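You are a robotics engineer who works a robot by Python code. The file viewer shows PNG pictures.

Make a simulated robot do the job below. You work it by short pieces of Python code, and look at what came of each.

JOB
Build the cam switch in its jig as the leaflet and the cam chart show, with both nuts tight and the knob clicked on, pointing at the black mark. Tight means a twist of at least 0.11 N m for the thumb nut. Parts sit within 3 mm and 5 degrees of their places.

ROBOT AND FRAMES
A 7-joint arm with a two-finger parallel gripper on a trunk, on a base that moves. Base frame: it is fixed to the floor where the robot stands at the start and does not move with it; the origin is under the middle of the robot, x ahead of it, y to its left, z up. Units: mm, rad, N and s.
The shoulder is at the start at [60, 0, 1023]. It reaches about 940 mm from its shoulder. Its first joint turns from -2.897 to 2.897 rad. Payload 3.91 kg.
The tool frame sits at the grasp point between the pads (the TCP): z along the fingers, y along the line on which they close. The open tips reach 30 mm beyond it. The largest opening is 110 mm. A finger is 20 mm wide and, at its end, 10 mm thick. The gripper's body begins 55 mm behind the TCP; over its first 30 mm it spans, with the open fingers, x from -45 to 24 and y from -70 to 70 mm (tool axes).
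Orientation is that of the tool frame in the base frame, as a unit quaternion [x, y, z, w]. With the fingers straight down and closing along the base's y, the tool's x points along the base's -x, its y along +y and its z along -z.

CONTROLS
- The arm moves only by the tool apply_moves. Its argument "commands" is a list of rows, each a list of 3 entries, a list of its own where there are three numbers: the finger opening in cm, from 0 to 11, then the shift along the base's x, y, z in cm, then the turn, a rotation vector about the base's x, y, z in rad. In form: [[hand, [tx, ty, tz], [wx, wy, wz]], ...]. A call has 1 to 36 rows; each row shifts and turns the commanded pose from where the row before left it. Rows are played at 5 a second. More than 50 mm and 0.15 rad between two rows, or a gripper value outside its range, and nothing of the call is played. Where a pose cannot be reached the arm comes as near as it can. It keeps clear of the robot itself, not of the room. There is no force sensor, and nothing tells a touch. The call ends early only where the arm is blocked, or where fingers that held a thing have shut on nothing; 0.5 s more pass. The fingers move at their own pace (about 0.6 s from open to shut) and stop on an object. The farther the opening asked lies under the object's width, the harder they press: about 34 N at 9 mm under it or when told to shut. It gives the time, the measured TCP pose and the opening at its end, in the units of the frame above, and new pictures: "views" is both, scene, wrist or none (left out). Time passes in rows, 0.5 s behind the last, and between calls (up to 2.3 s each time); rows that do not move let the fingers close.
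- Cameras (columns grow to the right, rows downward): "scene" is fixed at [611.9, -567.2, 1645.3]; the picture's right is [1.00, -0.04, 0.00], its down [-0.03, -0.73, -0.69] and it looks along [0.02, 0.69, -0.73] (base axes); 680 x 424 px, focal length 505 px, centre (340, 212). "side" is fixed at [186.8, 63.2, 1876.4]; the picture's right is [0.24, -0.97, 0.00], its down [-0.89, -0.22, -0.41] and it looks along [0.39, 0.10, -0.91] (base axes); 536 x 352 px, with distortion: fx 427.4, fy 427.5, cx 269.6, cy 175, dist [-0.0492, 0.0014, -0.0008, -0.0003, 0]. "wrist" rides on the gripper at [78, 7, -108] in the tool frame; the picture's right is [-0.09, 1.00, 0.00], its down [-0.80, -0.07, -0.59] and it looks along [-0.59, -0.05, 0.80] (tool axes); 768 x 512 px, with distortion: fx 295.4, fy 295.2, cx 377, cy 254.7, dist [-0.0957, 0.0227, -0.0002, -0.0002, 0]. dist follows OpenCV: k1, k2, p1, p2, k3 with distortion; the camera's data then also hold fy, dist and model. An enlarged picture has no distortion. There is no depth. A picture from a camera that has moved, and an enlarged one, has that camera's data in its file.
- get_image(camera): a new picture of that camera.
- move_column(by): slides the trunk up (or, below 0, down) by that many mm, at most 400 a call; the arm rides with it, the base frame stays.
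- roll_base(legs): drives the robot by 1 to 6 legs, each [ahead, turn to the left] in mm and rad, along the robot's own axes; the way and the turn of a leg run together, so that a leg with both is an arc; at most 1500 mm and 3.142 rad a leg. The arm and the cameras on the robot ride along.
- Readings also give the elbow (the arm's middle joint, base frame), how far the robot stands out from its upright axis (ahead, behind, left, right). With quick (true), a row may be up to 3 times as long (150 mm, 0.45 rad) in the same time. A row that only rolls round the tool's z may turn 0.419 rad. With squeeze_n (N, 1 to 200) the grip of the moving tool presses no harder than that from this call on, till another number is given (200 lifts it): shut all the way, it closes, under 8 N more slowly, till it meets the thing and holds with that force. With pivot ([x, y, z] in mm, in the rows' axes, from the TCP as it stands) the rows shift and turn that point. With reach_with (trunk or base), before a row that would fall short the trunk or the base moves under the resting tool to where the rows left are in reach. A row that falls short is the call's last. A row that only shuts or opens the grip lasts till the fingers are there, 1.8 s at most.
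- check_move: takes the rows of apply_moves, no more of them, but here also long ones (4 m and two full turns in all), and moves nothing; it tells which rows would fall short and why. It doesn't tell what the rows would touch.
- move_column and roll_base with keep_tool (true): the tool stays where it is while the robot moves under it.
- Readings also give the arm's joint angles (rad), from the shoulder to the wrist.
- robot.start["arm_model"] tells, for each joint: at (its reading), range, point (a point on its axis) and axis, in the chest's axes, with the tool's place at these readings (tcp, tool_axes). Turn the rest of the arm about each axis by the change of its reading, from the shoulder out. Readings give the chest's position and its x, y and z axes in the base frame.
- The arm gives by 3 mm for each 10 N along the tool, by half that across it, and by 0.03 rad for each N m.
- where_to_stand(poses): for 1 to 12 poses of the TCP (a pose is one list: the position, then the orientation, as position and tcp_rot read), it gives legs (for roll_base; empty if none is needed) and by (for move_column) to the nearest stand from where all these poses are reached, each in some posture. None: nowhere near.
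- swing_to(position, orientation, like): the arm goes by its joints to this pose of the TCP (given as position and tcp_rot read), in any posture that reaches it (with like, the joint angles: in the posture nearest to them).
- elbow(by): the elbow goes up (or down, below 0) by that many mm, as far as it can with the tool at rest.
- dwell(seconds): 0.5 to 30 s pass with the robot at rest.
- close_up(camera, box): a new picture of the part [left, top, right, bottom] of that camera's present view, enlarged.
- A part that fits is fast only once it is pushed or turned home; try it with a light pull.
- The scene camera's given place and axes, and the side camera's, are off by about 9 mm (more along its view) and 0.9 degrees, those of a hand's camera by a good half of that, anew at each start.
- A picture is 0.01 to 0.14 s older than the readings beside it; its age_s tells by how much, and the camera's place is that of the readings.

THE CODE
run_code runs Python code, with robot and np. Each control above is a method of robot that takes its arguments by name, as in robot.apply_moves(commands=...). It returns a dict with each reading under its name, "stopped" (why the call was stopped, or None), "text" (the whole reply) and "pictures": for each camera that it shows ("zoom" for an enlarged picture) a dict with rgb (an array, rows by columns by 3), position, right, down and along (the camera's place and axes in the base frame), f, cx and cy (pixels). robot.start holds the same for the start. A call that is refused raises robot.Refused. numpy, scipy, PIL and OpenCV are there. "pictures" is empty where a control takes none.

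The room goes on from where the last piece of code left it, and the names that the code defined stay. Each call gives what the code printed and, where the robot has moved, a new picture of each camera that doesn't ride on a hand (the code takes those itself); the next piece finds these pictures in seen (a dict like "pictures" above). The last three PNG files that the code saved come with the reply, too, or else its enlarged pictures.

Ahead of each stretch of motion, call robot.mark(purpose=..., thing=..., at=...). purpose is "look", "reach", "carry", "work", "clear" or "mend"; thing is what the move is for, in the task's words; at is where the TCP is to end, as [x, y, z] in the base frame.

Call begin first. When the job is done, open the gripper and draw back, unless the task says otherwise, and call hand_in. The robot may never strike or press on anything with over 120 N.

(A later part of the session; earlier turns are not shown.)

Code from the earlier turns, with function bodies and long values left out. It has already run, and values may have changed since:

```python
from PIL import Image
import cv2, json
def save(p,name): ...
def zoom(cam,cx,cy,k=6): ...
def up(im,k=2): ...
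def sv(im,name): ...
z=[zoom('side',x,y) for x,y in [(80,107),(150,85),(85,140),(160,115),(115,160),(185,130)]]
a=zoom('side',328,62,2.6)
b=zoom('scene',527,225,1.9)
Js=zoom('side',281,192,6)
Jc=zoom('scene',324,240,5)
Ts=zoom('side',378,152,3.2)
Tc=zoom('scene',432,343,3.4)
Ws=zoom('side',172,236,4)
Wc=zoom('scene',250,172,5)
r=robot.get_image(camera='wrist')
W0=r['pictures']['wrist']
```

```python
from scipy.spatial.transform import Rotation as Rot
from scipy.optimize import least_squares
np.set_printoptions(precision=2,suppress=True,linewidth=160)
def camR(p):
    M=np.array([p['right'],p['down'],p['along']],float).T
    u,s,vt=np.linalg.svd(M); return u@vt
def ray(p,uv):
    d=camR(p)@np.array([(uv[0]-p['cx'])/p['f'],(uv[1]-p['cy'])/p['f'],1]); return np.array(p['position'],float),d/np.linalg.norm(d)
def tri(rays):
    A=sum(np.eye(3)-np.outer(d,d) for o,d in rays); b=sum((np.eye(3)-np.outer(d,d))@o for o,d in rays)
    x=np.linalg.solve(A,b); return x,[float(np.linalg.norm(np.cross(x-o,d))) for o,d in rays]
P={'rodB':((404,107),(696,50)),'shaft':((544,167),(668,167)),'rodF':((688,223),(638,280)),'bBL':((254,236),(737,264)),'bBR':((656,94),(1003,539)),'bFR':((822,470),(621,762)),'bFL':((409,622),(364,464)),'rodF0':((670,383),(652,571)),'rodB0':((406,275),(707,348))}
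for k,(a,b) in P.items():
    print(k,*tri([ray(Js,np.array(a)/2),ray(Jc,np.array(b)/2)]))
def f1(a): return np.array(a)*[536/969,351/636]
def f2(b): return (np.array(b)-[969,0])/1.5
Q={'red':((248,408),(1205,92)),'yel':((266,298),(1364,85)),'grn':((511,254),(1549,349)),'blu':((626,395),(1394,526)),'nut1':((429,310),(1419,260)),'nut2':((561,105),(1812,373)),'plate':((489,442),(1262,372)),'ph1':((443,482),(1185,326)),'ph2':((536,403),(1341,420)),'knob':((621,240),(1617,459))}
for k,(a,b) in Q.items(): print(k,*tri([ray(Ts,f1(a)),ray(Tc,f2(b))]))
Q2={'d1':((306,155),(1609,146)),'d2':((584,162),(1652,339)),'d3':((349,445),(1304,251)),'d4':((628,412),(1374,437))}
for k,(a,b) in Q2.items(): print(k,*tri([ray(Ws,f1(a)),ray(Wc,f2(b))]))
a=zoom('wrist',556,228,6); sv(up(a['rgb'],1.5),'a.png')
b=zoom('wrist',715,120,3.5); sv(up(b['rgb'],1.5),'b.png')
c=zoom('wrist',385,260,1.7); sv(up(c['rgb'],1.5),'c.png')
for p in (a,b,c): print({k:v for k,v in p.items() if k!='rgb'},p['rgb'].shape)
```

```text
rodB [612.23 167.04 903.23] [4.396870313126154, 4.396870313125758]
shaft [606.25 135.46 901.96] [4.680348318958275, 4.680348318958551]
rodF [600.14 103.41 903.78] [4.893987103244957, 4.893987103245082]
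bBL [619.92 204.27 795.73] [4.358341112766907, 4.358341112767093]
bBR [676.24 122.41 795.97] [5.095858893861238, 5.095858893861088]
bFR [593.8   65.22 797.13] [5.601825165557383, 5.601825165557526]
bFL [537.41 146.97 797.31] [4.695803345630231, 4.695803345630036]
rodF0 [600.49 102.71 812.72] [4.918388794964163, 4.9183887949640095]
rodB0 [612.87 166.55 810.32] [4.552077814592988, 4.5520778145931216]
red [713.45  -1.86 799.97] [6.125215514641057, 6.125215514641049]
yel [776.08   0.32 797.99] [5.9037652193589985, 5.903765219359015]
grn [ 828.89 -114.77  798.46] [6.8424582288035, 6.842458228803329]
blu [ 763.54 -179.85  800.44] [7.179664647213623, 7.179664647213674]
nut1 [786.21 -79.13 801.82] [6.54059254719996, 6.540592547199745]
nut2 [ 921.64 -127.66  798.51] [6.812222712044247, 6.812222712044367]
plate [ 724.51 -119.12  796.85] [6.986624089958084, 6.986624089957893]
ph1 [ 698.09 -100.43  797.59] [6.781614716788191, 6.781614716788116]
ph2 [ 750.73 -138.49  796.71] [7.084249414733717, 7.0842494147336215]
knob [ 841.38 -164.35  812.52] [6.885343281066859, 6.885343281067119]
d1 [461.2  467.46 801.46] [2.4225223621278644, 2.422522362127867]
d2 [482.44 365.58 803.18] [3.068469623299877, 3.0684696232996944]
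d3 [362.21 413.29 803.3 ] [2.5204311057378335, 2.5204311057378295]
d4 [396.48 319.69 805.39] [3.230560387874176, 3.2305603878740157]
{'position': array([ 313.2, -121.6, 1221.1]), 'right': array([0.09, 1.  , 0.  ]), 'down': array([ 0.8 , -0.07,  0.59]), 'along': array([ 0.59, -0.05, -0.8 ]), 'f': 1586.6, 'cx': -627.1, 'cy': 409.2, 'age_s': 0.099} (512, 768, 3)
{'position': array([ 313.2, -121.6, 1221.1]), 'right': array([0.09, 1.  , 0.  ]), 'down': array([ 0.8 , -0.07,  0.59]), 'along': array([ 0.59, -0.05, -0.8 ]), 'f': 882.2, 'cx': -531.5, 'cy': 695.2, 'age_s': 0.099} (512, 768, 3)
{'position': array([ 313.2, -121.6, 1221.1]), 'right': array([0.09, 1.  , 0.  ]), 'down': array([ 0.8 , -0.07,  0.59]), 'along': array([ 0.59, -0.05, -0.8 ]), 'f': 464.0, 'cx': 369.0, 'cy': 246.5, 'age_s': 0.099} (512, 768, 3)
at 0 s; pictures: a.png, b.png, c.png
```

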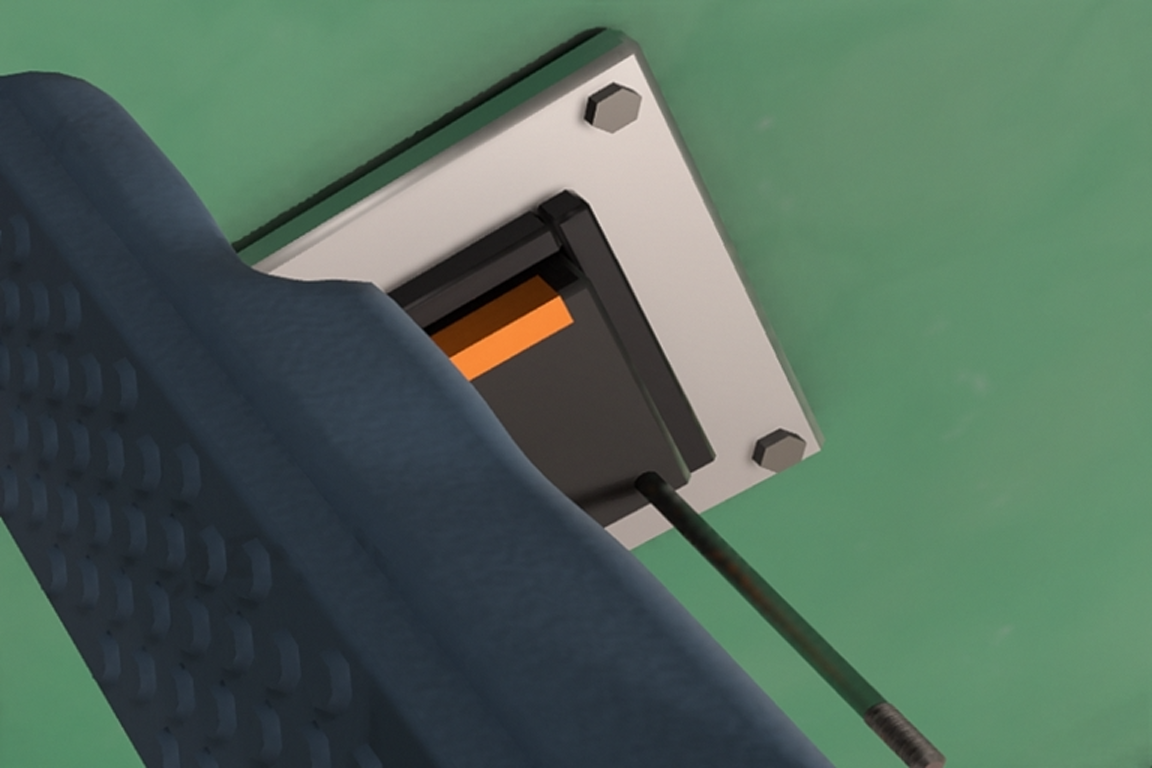

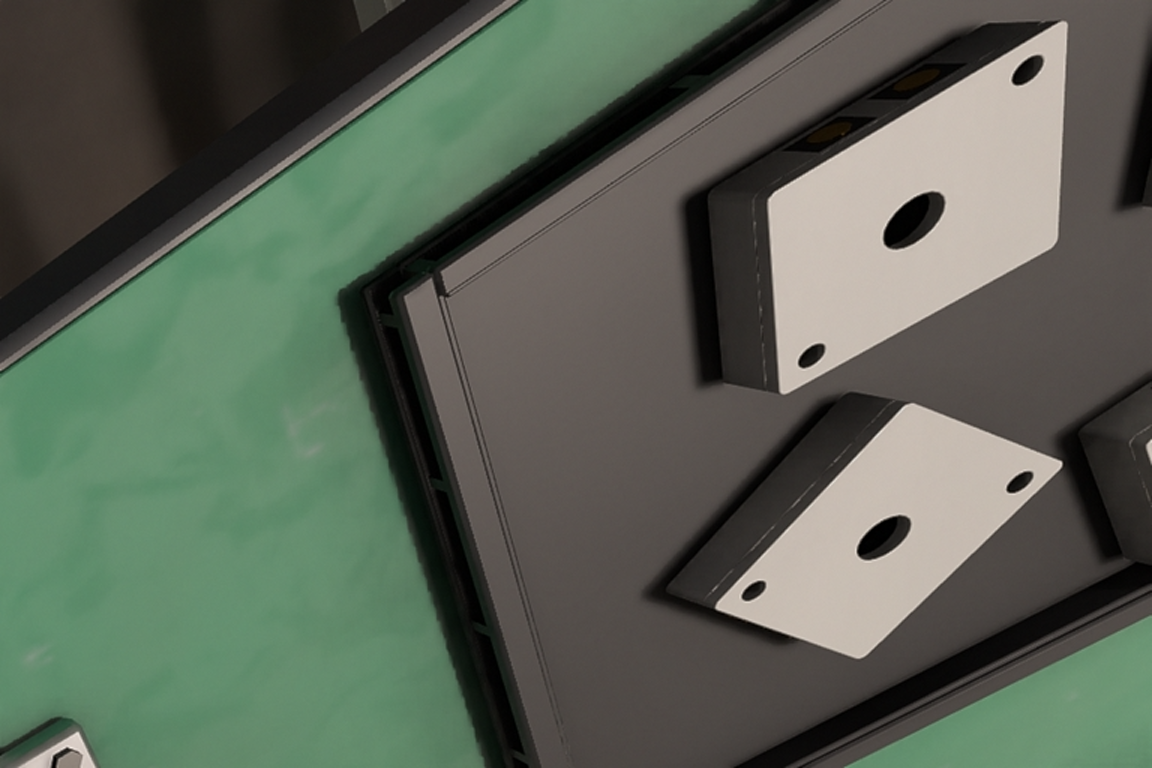

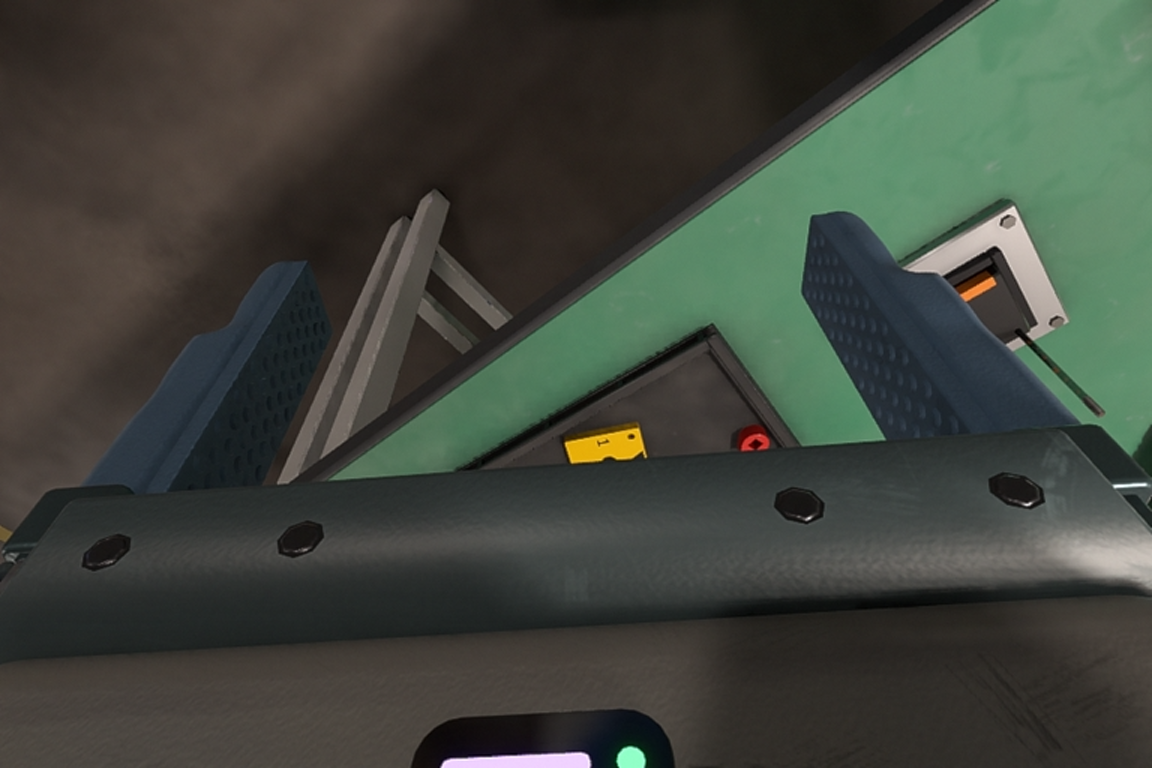

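```python
lib=r'''
import numpy as np, cv2
from PIL import Image
from scipy.spatial.transform import Rotation as Rot
from scipy.optimize import least_squares
from scipy.ndimage import map_coordinates, gaussian_filter, gaussian_filter1d
def T(R,t):
    M=np.eye(4); M[:3,:3]=R; M[:3,3]=t; return M
def dT(x): return T(Rot.from_rotvec(x[3:6]).as_matrix(),x[:3])
def inv(M): return T(M[:3,:3].T,-M[:3,:3].T@M[:3,3])
def ap(M,X): return np.asarray(X,float)@M[:3,:3].T+M[:3,3]
def Rz(a): return Rot.from_rotvec([0,0,a]).as_matrix()
def R2(a): return np.array([[np.cos(a),-np.sin(a)],[np.sin(a),np.cos(a)]])
def proj(p,C,X):
    Y=ap(inv(C),X); return np.stack([p['f']*Y[...,0]/Y[...,2]+p['cx'],p['f']*Y[...,1]/Y[...,2]+p['cy']],-1)
def nrm(C,X):
    Y=ap(inv(C),X); return Y[...,:2]/Y[...,2:3]
def backp(p,C,uv,z):
    uv=np.asarray(uv,float); d=np.stack([(uv[...,0]-p['cx'])/p['f'],(uv[...,1]-p['cy'])/p['f'],np.ones(uv.shape[:-1])],-1)@C[:3,:3].T
    return C[:3,3]+d*((z-C[2,3])/d[...,2:3])
def samp(p,uv):
    im=np.asarray(p['rgb'],np.float32); sh=uv.shape[:-1]
    u=uv[...,0].astype(np.float32)-.5; v=uv[...,1].astype(np.float32)-.5
    return cv2.remap(im,u.reshape(sh[0],-1),v.reshape(sh[0],-1),cv2.INTER_CUBIC,borderMode=cv2.BORDER_REPLICATE).reshape(sh+(3,))
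def rect(p,C,c,half,n=400):
    g=((np.arange(n)+.5)/n*2-1)*half
    X=np.stack([c[0]+g[None,:]+0*g[:,None],c[1]-g[:,None]+0*g[None,:],np.full((n,n),float(c[2]))],-1)
    return np.clip(samp(p,proj(p,C,X)),0,255)
def circ(r,n=48,c=(0,0),a0=0,a1=2*np.pi):
    a=a0+(np.arange(n)+.5)/n*(a1-a0); N=np.stack([np.cos(a),np.sin(a)],1); return N*r+np.array(c),N
def poly(k,ap_,n=10,frac=.75,sides=None):
    P=[];N=[]; h=ap_*np.tan(np.pi/k)
    for i in (range(k) if sides is None else sides):
        a=2*np.pi*i/k; nn=np.array([np.cos(a),np.sin(a)]); t=np.array([-nn[1],nn[0]])
        for s in np.linspace(-frac,frac,n): P.append(nn*ap_+t*s*h); N.append(nn)
    return np.array(P),np.array(N)
def cat(*S): return np.vstack([s[0] for s in S]),np.vstack([s[1] for s in S])
def coarse(p,C,c,th,shape,rng,pol=0,ths=(0,)):
    P,N=shape; ext=np.abs(P).max()*1.45+1; half=ext+rng; res=max(0.12,half/200); n=int(2*half/res); res=2*half/n
    im=np.sqrt(rect(p,C,c,half,n)+4); im=cv2.GaussianBlur(im,(0,0),max(1.,0.25/res))
    gx=np.gradient(im,axis=1); gy=-np.gradient(im,axis=0); m=int(rng/res); best=None
    for dth in ths:
        Pw=P@R2(th+dth).T; Nw=N@R2(th+dth).T; S=np.zeros((2*m+1,2*m+1))
        for q,nn in zip(Pw,Nw):
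            j=int(round((q[0]+half)/res-.5)); i=int(round((half-q[1])/res-.5))
            g=gx[i-m:i+m+1,j-m:j+m+1]*nn[0]+gy[i-m:i+m+1,j-m:j+m+1]*nn[1]
            g=np.linalg.norm(g,axis=-1) if pol==0 else np.maximum(pol*g.sum(-1),0)
            S+=np.sqrt(g)
        i,j=np.unravel_index(S.argmax(),S.shape)
        if best is None or S.max()>best[0]: best=(S.max(),np.array([c[0]+(j-m)*res,c[1]-(i-m)*res,c[2]]),th+dth)
    return best[1],best[2]
def edges(p,C,X,N3,rng,pol=0,ns=41):
    s=np.linspace(-rng,rng,ns); uv=proj(p,C,X[:,None,:]+N3[:,None,:]*s[None,:,None]); I=samp(p,uv)
    H,W=p['rgb'].shape[:2]; ok=((uv[...,0]>1)&(uv[...,0]<W-1)&(uv[...,1]>1)&(uv[...,1]<H-1)).all(1)
    pxs=np.median(np.linalg.norm(uv[:,1]-uv[:,0],axis=-1))
    g=gaussian_filter1d(I,max(.8,.6/pxs),axis=1,order=1,mode='nearest')/pxs
    g=np.linalg.norm(g,axis=-1) if pol==0 else np.maximum(pol*g.sum(-1),0)/1.73
    k=g[:,1:-1].argmax(1)+1; r=np.arange(len(k)); a,b,c=g[r,k-1],g[r,k],g[r,k+1]
    off=s[k]+np.clip(.5*(a-c)/np.minimum(a-2*b+c,-1e-9),-1,1)*(s[1]-s[0])
    w=np.clip(b/12,0,1)*ok*(b>=a)*(b>=c)*(b>2)
    return off,w
def fit(p,C,c,th,shape,rng=0,pol=0,rot=True,ths=(0,),r0=.9,grow=True):
    c=np.array(c,float); P,N=shape; g=0.
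    if rng>0: c,th=coarse(p,C,c,th,shape,rng,pol,ths)
    px=np.linalg.norm(c-C[:3,3])/p['f']
    for rr in (r0,r0*.7,r0*.55,r0*.55):
        rr=max(rr,1.8*px)
        Pw=(P+g*N)@R2(th).T; Nw=N@R2(th).T; z0=np.zeros((len(P),1))
        off,w=edges(p,C,c+np.hstack([Pw,z0]),np.hstack([Nw,z0]),rr,pol)
        E=c[:2]+Pw+Nw*off[:,None]
        A=np.stack([Nw[:,0],Nw[:,1],(Pw[:,0]*Nw[:,1]-Pw[:,1]*Nw[:,0])*rot,np.ones(len(P))*grow],1); ww=w.copy()
        for it in range(8):
            x=np.linalg.solve(A.T@(A*ww[:,None])+1e-4*np.eye(4),A.T@(ww*off)); e=off-A@x
            sg=max(1.5*np.median(np.abs(e[w>0])) if (w>0).any() else 1,.15*px,0.015); ww=w/(1+(e/(2*sg))**2)**2
        c[:2]+=x[:2]; th+=x[2]; g+=x[3]
    return dict(c=c,th=th,g=g,sg=sg,inl=float(np.mean((np.abs(e)<max(.6*px,.12))&(w>.15))),E=E,w=ww,n=nrm(C,c),px=px,shape=shape,p=p,C=C)
def tile(F,name='',n=240,half=None):
    half=half or np.linalg.norm(F['shape'][0],axis=1).max()*1.5+1.5
    im=np.ascontiguousarray(rect(F['p'],F['C'],F['c'],half,n).astype(np.uint8))
    for e,w in zip(F['E'],F['w']):
        q=((e-F['c'][:2])*[1,-1]/half+1)*n/2-.5
        cv2.circle(im,(int(round(q[0])),int(round(q[1]))),1,(0,255,255) if w>.15 else (255,0,255),-1)
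    cv2.putText(im,'%s %.2f g%.2f'%(name,F['inl'],F['g']),(2,14),0,.45,(255,60,255),1,cv2.LINE_AA); return im
def sheet(ims,name,cols=6):
    ims=list(ims)
    if not ims: return
    cols=min(cols,len(ims))
    while len(ims)%cols: ims.append(ims[0]*0)
    Image.fromarray(np.vstack([np.hstack(ims[i:i+cols]) for i in range(0,len(ims),cols)]).astype(np.uint8)).save(name)
'''
open('lib.py','w').write(lib); exec(lib)
RAW={'side':(536,352,427.4,269.6,175,-0.0492,0.0014),'scene':(680,424,504.76,340,212,0,0),'wrist':(768,512,295.4,377,254.7,-0.0957,0.0227)}
def rawuv(cam,C,X):
    W,H,f,cx,cy,k1,k2=RAW[cam]; n=nrm(C,X); r2=(n**2).sum(-1,keepdims=True); return n*(1+k1*r2+k2*r2*r2)*f+[cx,cy]
def look(cam,C,X,k=6):
    uv=rawuv(cam,C,X); return zoom(cam,uv[0],uv[1],k)
def poseT(r): return T(Rot.from_quat(r['tcp_rot']).as_matrix(),r['position'])
C0={'side':T(camR(Js),Js['position']),'scene':T(camR(Jc),Jc['position'])}
print(robot.start['position'],robot.start['tcp_rot'])
HE0=inv(poseT(robot.start))@T(camR(W0),W0['position']); print(np.round(HE0,4).tolist())
# stations: measured wrist camera place (has more digits than tcp_rot)
ST={0:T(camR(W0),W0['position'])@inv(HE0)}
OBS=[]  # (cam or station, point, normalised uv, sigma rad)
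def addpx(key,name,p,uv,sg=1.): OBS.append((key,name,np.array([(uv[0]-p['cx'])/p['f'],(uv[1]-p['cy'])/p['f']]),sg/p['f']))
PT={}
for k,(a_,b_) in P.items():
    if k.endswith('0'): continue
    addpx('side',k,Js,np.array(a_)/2); addpx('scene',k,Jc,np.array(b_)/2); PT[k]=tri([ray(Js,np.array(a_)/2),ray(Jc,np.array(b_)/2)])[0]
for QQ,A_,B_ in ((Q,Ts,Tc),(Q2,Ws,Wc)):
    for k,(a_,b_) in QQ.items():
        addpx('side',k,A_,f1(a_)); addpx('scene',k,B_,f2(b_)); PT[k]=tri([ray(A_,f1(a_)),ray(B_,f2(b_))])[0]
addpx(0,'bFL',a,np.array([618,109])/1.5,2); addpx(0,'bBL',a,np.array([784,454])/1.5,2)
addpx(0,'d4',b,np.array([914,220])/1.5,2); addpx(0,'d2',b,np.array([884,537])/1.5,2); addpx(0,'red',c,np.array([756,444])/1.5,1.5); addpx(0,'ph1',c,np.array([631.5,436.5])/1.5,1)
from scipy.sparse import lil_matrix
XC={'side':np.zeros(6),'scene':np.zeros(6),'he':np.zeros(6)}; XS={}
SAMEZ=[['bBL','bBR','bFR','bFL'],['red','yel','grn','blu','redn','yeln','grnn','blun'],['plate','ph1','ph2'],['nut1','nut2'],['rodB','rodF'],[d+s for d in ('d1','d2','d3','d4') for s in ('','a','b')]]
SP,SR=0.35,0.0015
EXTRA=[]
def CAM(key):
    return C0[key]@dT(XC[key]) if isinstance(key,str) else ST[key]@dT(XS.get(key,np.zeros(6)))@HE0@dT(XC['he'])
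def TOOL(key): return ST[key]@dT(XS.get(key,np.zeros(6)))
def HE(): return HE0@dT(XC['he'])
def BA(show=True,thr=3):
    names=sorted({o[1] for o in OBS}); sts=sorted({o[0] for o in OBS if not isinstance(o[0],str)})
    ip={n:i for i,n in enumerate(names)}; keys=['side','scene']+sts; n0=18+6*len(sts)
    G={k:[o for o in OBS if o[0]==k] for k in keys}
    G={k:(np.array([ip[o[1]] for o in v]),np.array([o[2] for o in v]),np.array([o[3] for o in v]),[o[1] for o in v]) for k,v in G.items()}
    x0=np.concatenate([XC['side'],XC['scene'],XC['he']]+[XS.get(s,np.zeros(6)) for s in sts]+[PT[n] for n in names])
    Z=[[ip[n] for n in g if n in ip] for g in SAMEZ]; Z=[g for g in Z if len(g)>1]; no=2*len(OBS)
    def res(x):
        X=x[n0:].reshape(-1,3); he=HE0@dT(x[12:18]); out=[]
        for i,k in enumerate(keys):
            C=C0[k]@dT(x[6*i:6*i+6]) if i<2 else ST[k]@dT(x[6*i+6:6*i+12])@he
            out.append(((nrm(C,X[G[k][0]])-G[k][1])/G[k][2][:,None]).ravel())
        out+= [x[0:6]/[7,7,12,.012,.012,.012],x[6:12]/[7,7,12,.012,.012,.012],x[12:18]/[4,4,6,.007,.007,.007]]
        out.append((x[18:n0].reshape(-1,6)/[SP,SP,SP,SR,SR,SR]).ravel())
        for g in Z: out.append((X[g,2]-X[g,2].mean())/.04)
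        D={n:X[i] for n,i in ip.items()}
        for f in EXTRA: out.append(np.ravel(f(D,he,x)))
        return np.concatenate(out)
    x=x0.copy(); h=np.full(len(x),1e-3); 
    for i in range(n0//6): h[6*i+3:6*i+6]=1e-6
    for it in range(12):
        r=res(x)
        if it%3==0:
            J=np.empty((len(r),len(x)))
            for j in range(len(x)):
                y=x.copy(); y[j]+=h[j]; J[:,j]=(res(y)-r)/h[j]
        w=np.ones(len(r))
        if it>1: w[:no]=np.repeat(1/(1+(r[:no].reshape(-1,2)**2).sum(1)/6),2)
        Hh=J.T@(J*w[:,None])+1e-6*np.eye(len(x)); x=x-np.linalg.solve(Hh,J.T@(w*r))
    r=res(x); sd=np.sqrt(np.diag(np.linalg.inv(Hh)))
    XC['side'],XC['scene'],XC['he']=x[:6],x[6:12],x[12:18]
    for i,s in enumerate(sts): XS[s]=x[18+6*i:24+6*i]
    for n,i in ip.items(): PT[n]=x[n0+3*i:n0+3*i+3]; SD[n]=sd[n0+3*i:n0+3*i+3]
    e=np.linalg.norm(r[:no].reshape(-1,2),axis=1); lab=[(k,n) for k in keys for n in G[k][3]]
    if show:
        print('BA n',len(e),'med',np.median(e).round(2),'bad',[(l,round(float(v),1)) for l,v in zip(lab,e) if v>thr])
        print('he',x[12:18]*[1,1,1,1e3,1e3,1e3],'sd',sd[12:18]*[1,1,1,1e3,1e3,1e3],'cam in tool',HE()[:3,3])
        for s in sts[-3:]: print('st',s,XS[s]*[1,1,1,1e3,1e3,1e3])
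SD={}
BA()
for k in PT: print(k,PT[k],SD[k])
ims=[];ims2=[]
FIX={}
for k in ['red','yel','grn','blu','nut1','knob']:
    for cam,L in (('side',ims),('scene',ims2)):
        p=look(cam,CAM(cam),PT[k]); FIX[cam,k]=p; L.append(rect(p,CAM(cam),PT[k],25,300))
sheet(ims+ims2,'a.png')
g=zoom('scene',150,250,3); sv(up(g['rgb'],2),'b.png')
```

```text
[392.2, -127.8, 1111.7] [0.0, 1.0, 0.0, 0.001]
[[-0.0873, -0.802, -0.5908, 78.781], [0.9962, -0.0706, -0.0514, 6.2], [-0.0005, -0.5931, 0.8051, -109.5578], [0.0, 0.0, 0.0, 1.0]]
BA n 48 med 0.22 bad []
he [-1.23  0.64  1.44  4.8  -3.08  5.  ] sd [3.56 3.65 4.96 5.32 5.39 5.11] cam in tool [  77.53    4.85 -108.78]
st 0 [-0.01 -0.01  0.   -0.06  0.23  0.26]
rodB [603.13 170.14 910.36] [5.59 5.51 7.05]
shaft [597.32 138.81 908.83] [5.49 5.24 7.08]
rodF [591.4  107.   910.36] [5.39 4.98 7.05]
bBL [610.16 207.58 804.37] [5.96 6.14 8.23]
bBR [666.22 126.18 804.38] [6.28 5.51 8.23]
bFR [584.77  69.66 804.37] [5.53 4.97 8.23]
bFL [528.48 151.21 804.37] [5.29 5.53 8.23]
red [703.35   2.67 808.22] [6.41 4.86 8.23]
yel [764.88   4.26 808.22] [7.02 5.01 8.23]
grn [ 817.29 -109.56  808.23] [7.49 4.77 8.23]
blu [ 753.53 -173.82  808.23] [6.78 4.61 8.23]
nut1 [775.32 -74.2  810.93] [7.04 4.76 8.3 ]
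nut2 [ 907.64 -122.71  810.93] [8.53 5.03 8.3 ]
plate [ 714.69 -113.75  804.74] [6.43 4.55 8.24]
ph1 [688.66 -95.05 804.74] [6.21 4.51 8.24]
ph2 [ 740.64 -132.91  804.74] [6.68 4.59 8.24]
knob [ 829.72 -158.78  822.56] [7.59 4.82 8.26]
d1 [451.55 469.09 811.5 ] [5.79 9.07 8.54]
d2 [473.06 368.6  811.5 ] [5.56 7.86 8.54]
d3 [353.25 416.36 811.5 ] [5.41 8.39 8.54]
d4 [387.67 323.95 811.5 ] [5.17 7.31 8.54]
at 0 s; pictures: a.png, b.png
```

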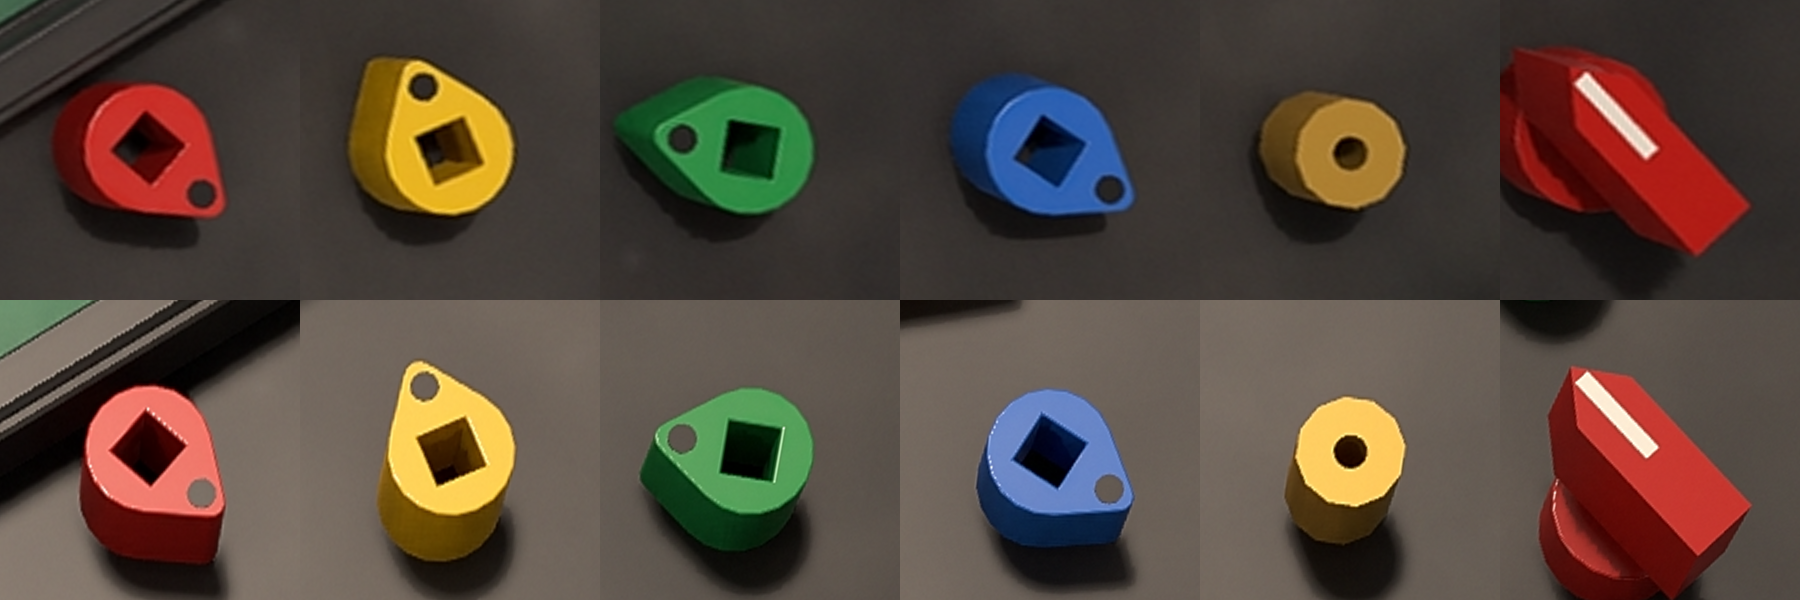

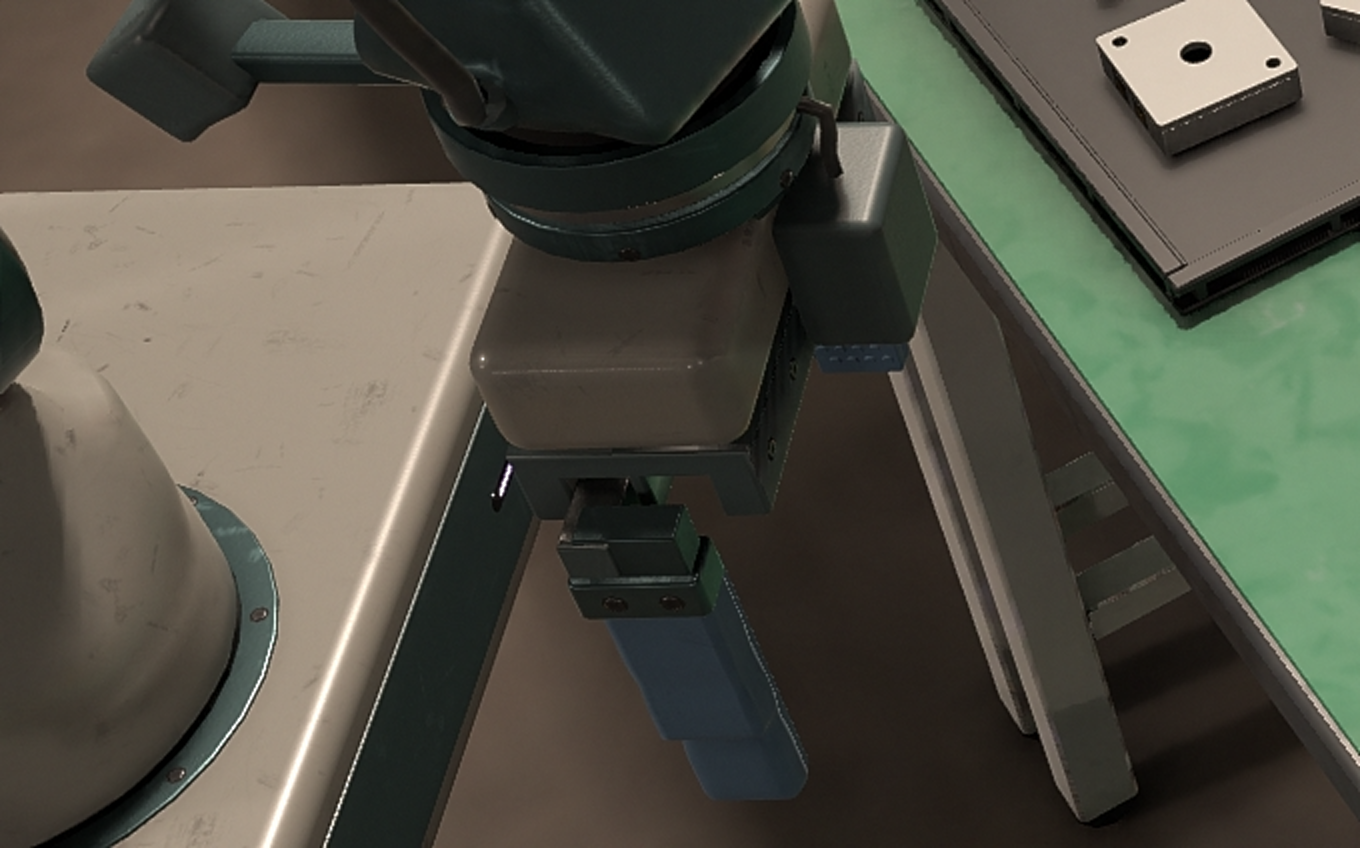

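```python
rad=np.radians; deg=np.degrees
TH={'red':rad(-40.5),'yel':rad(112.5),'grn':rad(171),'blu':rad(-33.5),'jig':rad(34.7)}
def e3(a): return np.array([np.cos(a),np.sin(a),0])
for k in ['red','yel','grn','blu']: PT[k+'n']=PT[k]+11.2*e3(TH[k])
for k,(a_,b_) in {'d1':((335,75),(276,237)),'d2':((497,177),(671,147)),'d3':((279,397),(421,494)),'d4':((674,333),(581,494))}.items():
    PT[k+'a']=backp(Ws,CAM('side'),f1(a_),PT[k][2]); PT[k+'b']=backp(Ws,CAM('side'),f1(b_),PT[k][2])
FEAT={}
for k in ['red','yel','grn','blu']:
    FEAT[k]=dict(shape=poly(4,4.35),th=TH[k],pol=0,rot=True); FEAT[k+'n']=dict(shape=circ(2.4),th=0,pol=0,rot=False)
for k in ['d1','d2','d3','d4']:
    FEAT[k]=dict(shape=circ(6.5),th=0,pol=1,rot=False)
    for s in 'ab': FEAT[k+s]=dict(shape=circ(3.1),th=0,pol=1,rot=False)
FEAT['plate']=dict(shape=circ(6.3),th=0,pol=1,rot=False)
for k in ['ph1','ph2']: FEAT[k]=dict(shape=circ(3.1),th=0,pol=1,rot=False)
for k in ['nut1','nut2']: FEAT[k]=dict(shape=circ(2.8),th=0,pol=1,rot=False)
for k in ['bBL','bBR','bFR','bFL']: FEAT[k]=dict(shape=poly(6,3.9,7),th=TH['jig'],pol=0,rot=True)
FEAT['shaft']=dict(shape=poly(4,2.6),th=TH['jig'],pol=0,rot=True)
for k in ['rodB','rodF']: FEAT[k]=dict(shape=circ(1.5),th=0,pol=0,rot=False)
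ims=[]
for cam in ('side','scene'):
    for k in ['bBL','bBR','bFR','bFL','shaft','rodB','rodF']:
        p=look(cam,CAM(cam),PT[k]); FIX[cam,k]=p; ims.append(rect(p,CAM(cam),PT[k],8,260))
sheet(ims,'a.png',7)
FL=zoom('wrist',252,245,5); FR=zoom('wrist',510,235,5)
sv(up(FL['rgb'],1.5),'b.png'); sv(up(FR['rgb'],1.5),'c.png')
```

```text
at 0 s; pictures: a.png, b.png, c.png
```

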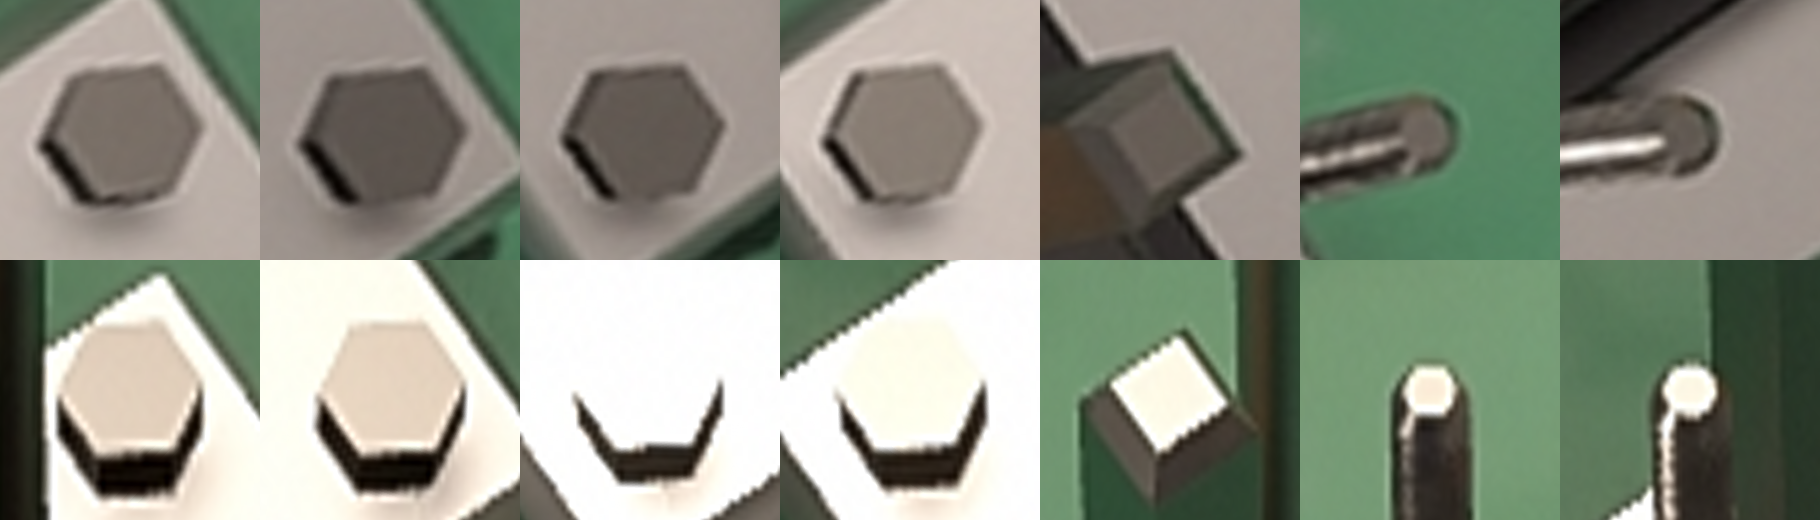

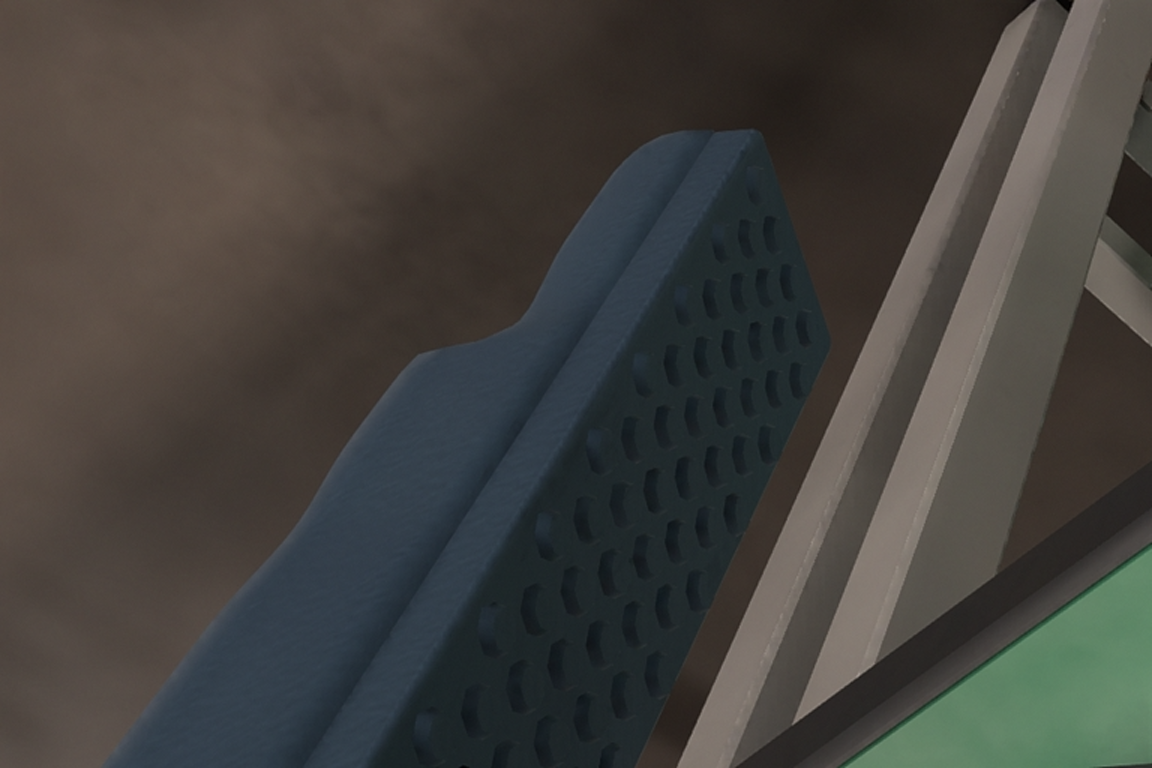

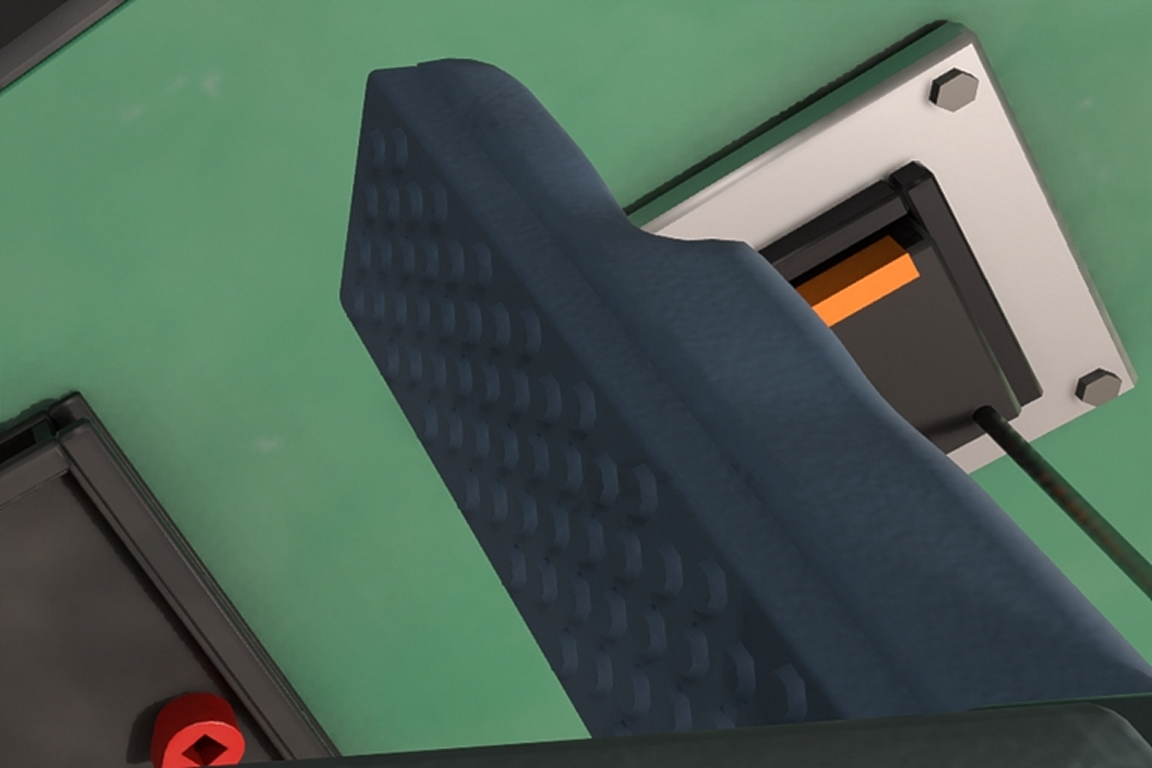

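```python
Cw0=T(camR(W0),W0['position'])
HE0[:3,3]=[78,7,-108]
RD={0:dict(robot.start)}; CW={0:Cw0}
def avgT(Ms,w=None):
    w=np.ones(len(Ms)) if w is None else np.array(w,float)
    return T(Rot.from_matrix([M[:3,:3] for M in Ms]).mean(w).as_matrix(),np.average([M[:3,3] for M in Ms],0,w))
ST[0]=avgT([Cw0@inv(HE0),poseT(robot.start)])
def nn_(p,uv): return np.array([(uv[0]-p['cx'])/p['f'],(uv[1]-p['cy'])/p['f']])
FG=[nn_(FL,np.array([760,128])/1.5),nn_(FL,np.array([832,342])/1.5),nn_(FR,np.array([370,70])/1.5),nn_(FR,np.array([339,303])/1.5),nn_(FL,np.array([635,768])/1.5),nn_(FR,np.array([591,738])/1.5)]
def fingerpts(he,h=55):
    out=[]
    for n,y in zip(FG,[-h,-h,h,h,-h,h]):
        d=he[:3,:3]@np.array([n[0],n[1],1]); out.append(he[:3,3]+d*(y-he[1,3])/d[1])
    return np.array(out)
def fcon(D,he,x):
    q=fingerpts(he)
    return np.array([(q[0,0]-q[2,0])/.3,(q[0,2]-q[2,2])/.3,(q[1,0]-q[3,0])/.3,(q[1,2]-q[3,2])/.3,q[:4,0].mean()/.6,(q[:4,2].mean()-30)/1.,(q[0,2]+q[2,2]-q[1,2]-q[3,2])/.8,(q[4,0]-q[5,0])/.3])
EXTRA[:]=[fcon]
LAST={}
def visible(key,X,op=None):
    cam=key if isinstance(key,str) else 'wrist'; C=CAM(key); Y=ap(inv(C),X)
    if Y[2]<20 or np.linalg.norm(Y[:2]/Y[2])>1.55: return False
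    uv=rawuv(cam,C,X); W,H=RAW[cam][:2]
    if not(10<uv[0]<W-10 and 10<uv[1]<H-10): return False
    if cam=='wrist':
        if uv[1]>300-(uv[0]-170)*.057-4 and 130<uv[0]<640 or uv[1]>340: return False
        op=RD[key]['opening']; a=HE()[:3,3]; b=ap(inv(TOOL(key)),X); q=a+(b-a)*np.linspace(0,1,600)[:,None]
        if ((abs(q[:,0])<11.5)&(abs(q[:,1])>op/2-1)&(abs(q[:,1])<op/2+11+np.clip(20-q[:,2],0,40)*.25)&(q[:,2]<31.5)).any(): return False
    return True
def measure(key,names,rng=2.,minl=.5,add=True):
    cam=key if isinstance(key,str) else 'wrist'; C=CAM(key); ims=[]; pics=[]
    for k in names:
        if not visible(key,PT[k]): continue
        f=FEAT[k]; p=None; ext=np.abs(f['shape'][0]).max()+rng+1
        for q in pics:
            uv=proj(q,C,PT[k]+np.array([[1,1,0],[1,-1,0],[-1,1,0],[-1,-1,0]])*ext); H,W=q['rgb'].shape[:2]
            if (uv>3).all() and (uv<[W-3,H-3]).all(): p=q
        if p is None: p=look(cam,C,PT[k]); pics.append(p)
        F=fit(p,C,PT[k],f['th'],f['shape'],rng=rng,pol=f['pol'],rot=f['rot'],r0=.6); LAST[key,k]=F
        ok=F['inl']>=minl and abs(F['g'])<.45
        if ok and add:
            drop(key,k); d=np.linalg.norm(PT[k]-C[:3,3])
            OBS.append((key,k,F['n'],np.hypot(.25/p['f'],.05/d)*(1 if F['inl']>.75 else 1.6)))
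        ims.append(tile(F,('' if ok else 'X ')+k,180))
    return ims
def drop(key,*ks): OBS[:]=[o for o in OBS if not(o[0]==key and o[1] in ks)]
ALL=list(FEAT)
BA(); print(fingerpts(HE()))
sheet(measure('side',ALL,1.2),'a.png',9); sheet(measure('scene',ALL,1.2),'b.png',9); sheet(measure(0,ALL,2),'c.png',9)
BA(); print(fingerpts(HE()))
for k in PT: print(k,PT[k],SD[k])
```

```text
BA n 48 med 0.2 bad []
he [-1.25  2.74  0.28  4.13 -2.42  7.15] sd [0.47 1.08 0.87 5.08 2.72 1.26] cam in tool [  75.75    5.54 -109.4 ]
st 0 [-0.   -0.01  0.    0.03  0.25  0.21]
[[  9.52 -55.    30.1 ]
 [ -9.5  -55.    30.13]
 [  9.76  55.    30.1 ]
 [ -9.61  55.    30.18]
 [ -9.56 -55.   -17.52]
 [ -9.55  55.   -20.14]]
BA n 61 med 0.31 bad []
he [-1.25  3.27  0.32  7.4  -2.45  6.96] sd [0.35 0.81 0.86 2.15 2.04 1.22] cam in tool [  75.3     5.51 -109.69]
st 0 [-0.01 -0.01 -0.   -0.08  0.43  0.22]
[[  9.52 -55.    30.03]
 [ -9.5  -55.    30.12]
 [  9.76  55.    30.03]
 [ -9.6   55.    30.16]
 [ -9.7  -55.   -17.53]
 [ -9.72  55.   -20.14]]
rodB [603.07 169.4  913.06] [3.26 3.17 3.62]
shaft [597.46 137.59 912.04] [3.18 2.84 3.64]
rodF [591.52 106.45 913.06] [3.11 2.51 3.62]
bBL [610.14 206.62 808.27] [3.38 3.58 4.69]
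bBR [666.12 125.23 808.28] [3.91 2.75 4.69]
bFR [584.72  69.37 808.27] [3.05 2.15 4.69]
bFL [528.77 150.63 808.27] [2.53 2.97 4.69]
red [702.73   2.82 811.2 ] [4.24 1.59 4.67]
yel [764.54   3.8  811.2 ] [4.9  1.66 4.67]
grn [ 816.59 -109.65  811.2 ] [5.43 1.12 4.67]
blu [ 752.93 -173.78  811.2 ] [4.75 1.15 4.67]
nut1 [774.67 -74.81 814.42] [4.99 1.14 4.64]
nut2 [ 906.26 -122.99  814.42] [6.39 1.31 4.64]
plate [ 714.46 -113.78  807.06] [4.35 0.91 4.72]
ph1 [688.56 -94.9  807.06] [4.08 0.9  4.72]
ph2 [ 740.43 -132.62  807.06] [4.62 0.97 4.72]
knob [ 828.81 -158.67  825.48] [5.59 1.37 4.72]
d1 [452.39 466.92 816.05] [2.21 6.37 4.66]
d2 [473.67 366.76 816.05] [2.25 5.29 4.66]
d3 [354.43 414.29 816.05] [1.6  5.81 4.66]
d4 [388.62 322.17 816.06] [1.58 4.81 4.66]
redn [711.68  -4.85 811.2 ] [4.34 1.53 4.67]
Traceback (most recent call last):
  File "code8", line 52, in <module>
    for k in PT: print(k,PT[k],SD[k])
                               ~~^^^
KeyError: 'yeln'
at 0 s; pictures: a.png, b.png, c.png
```

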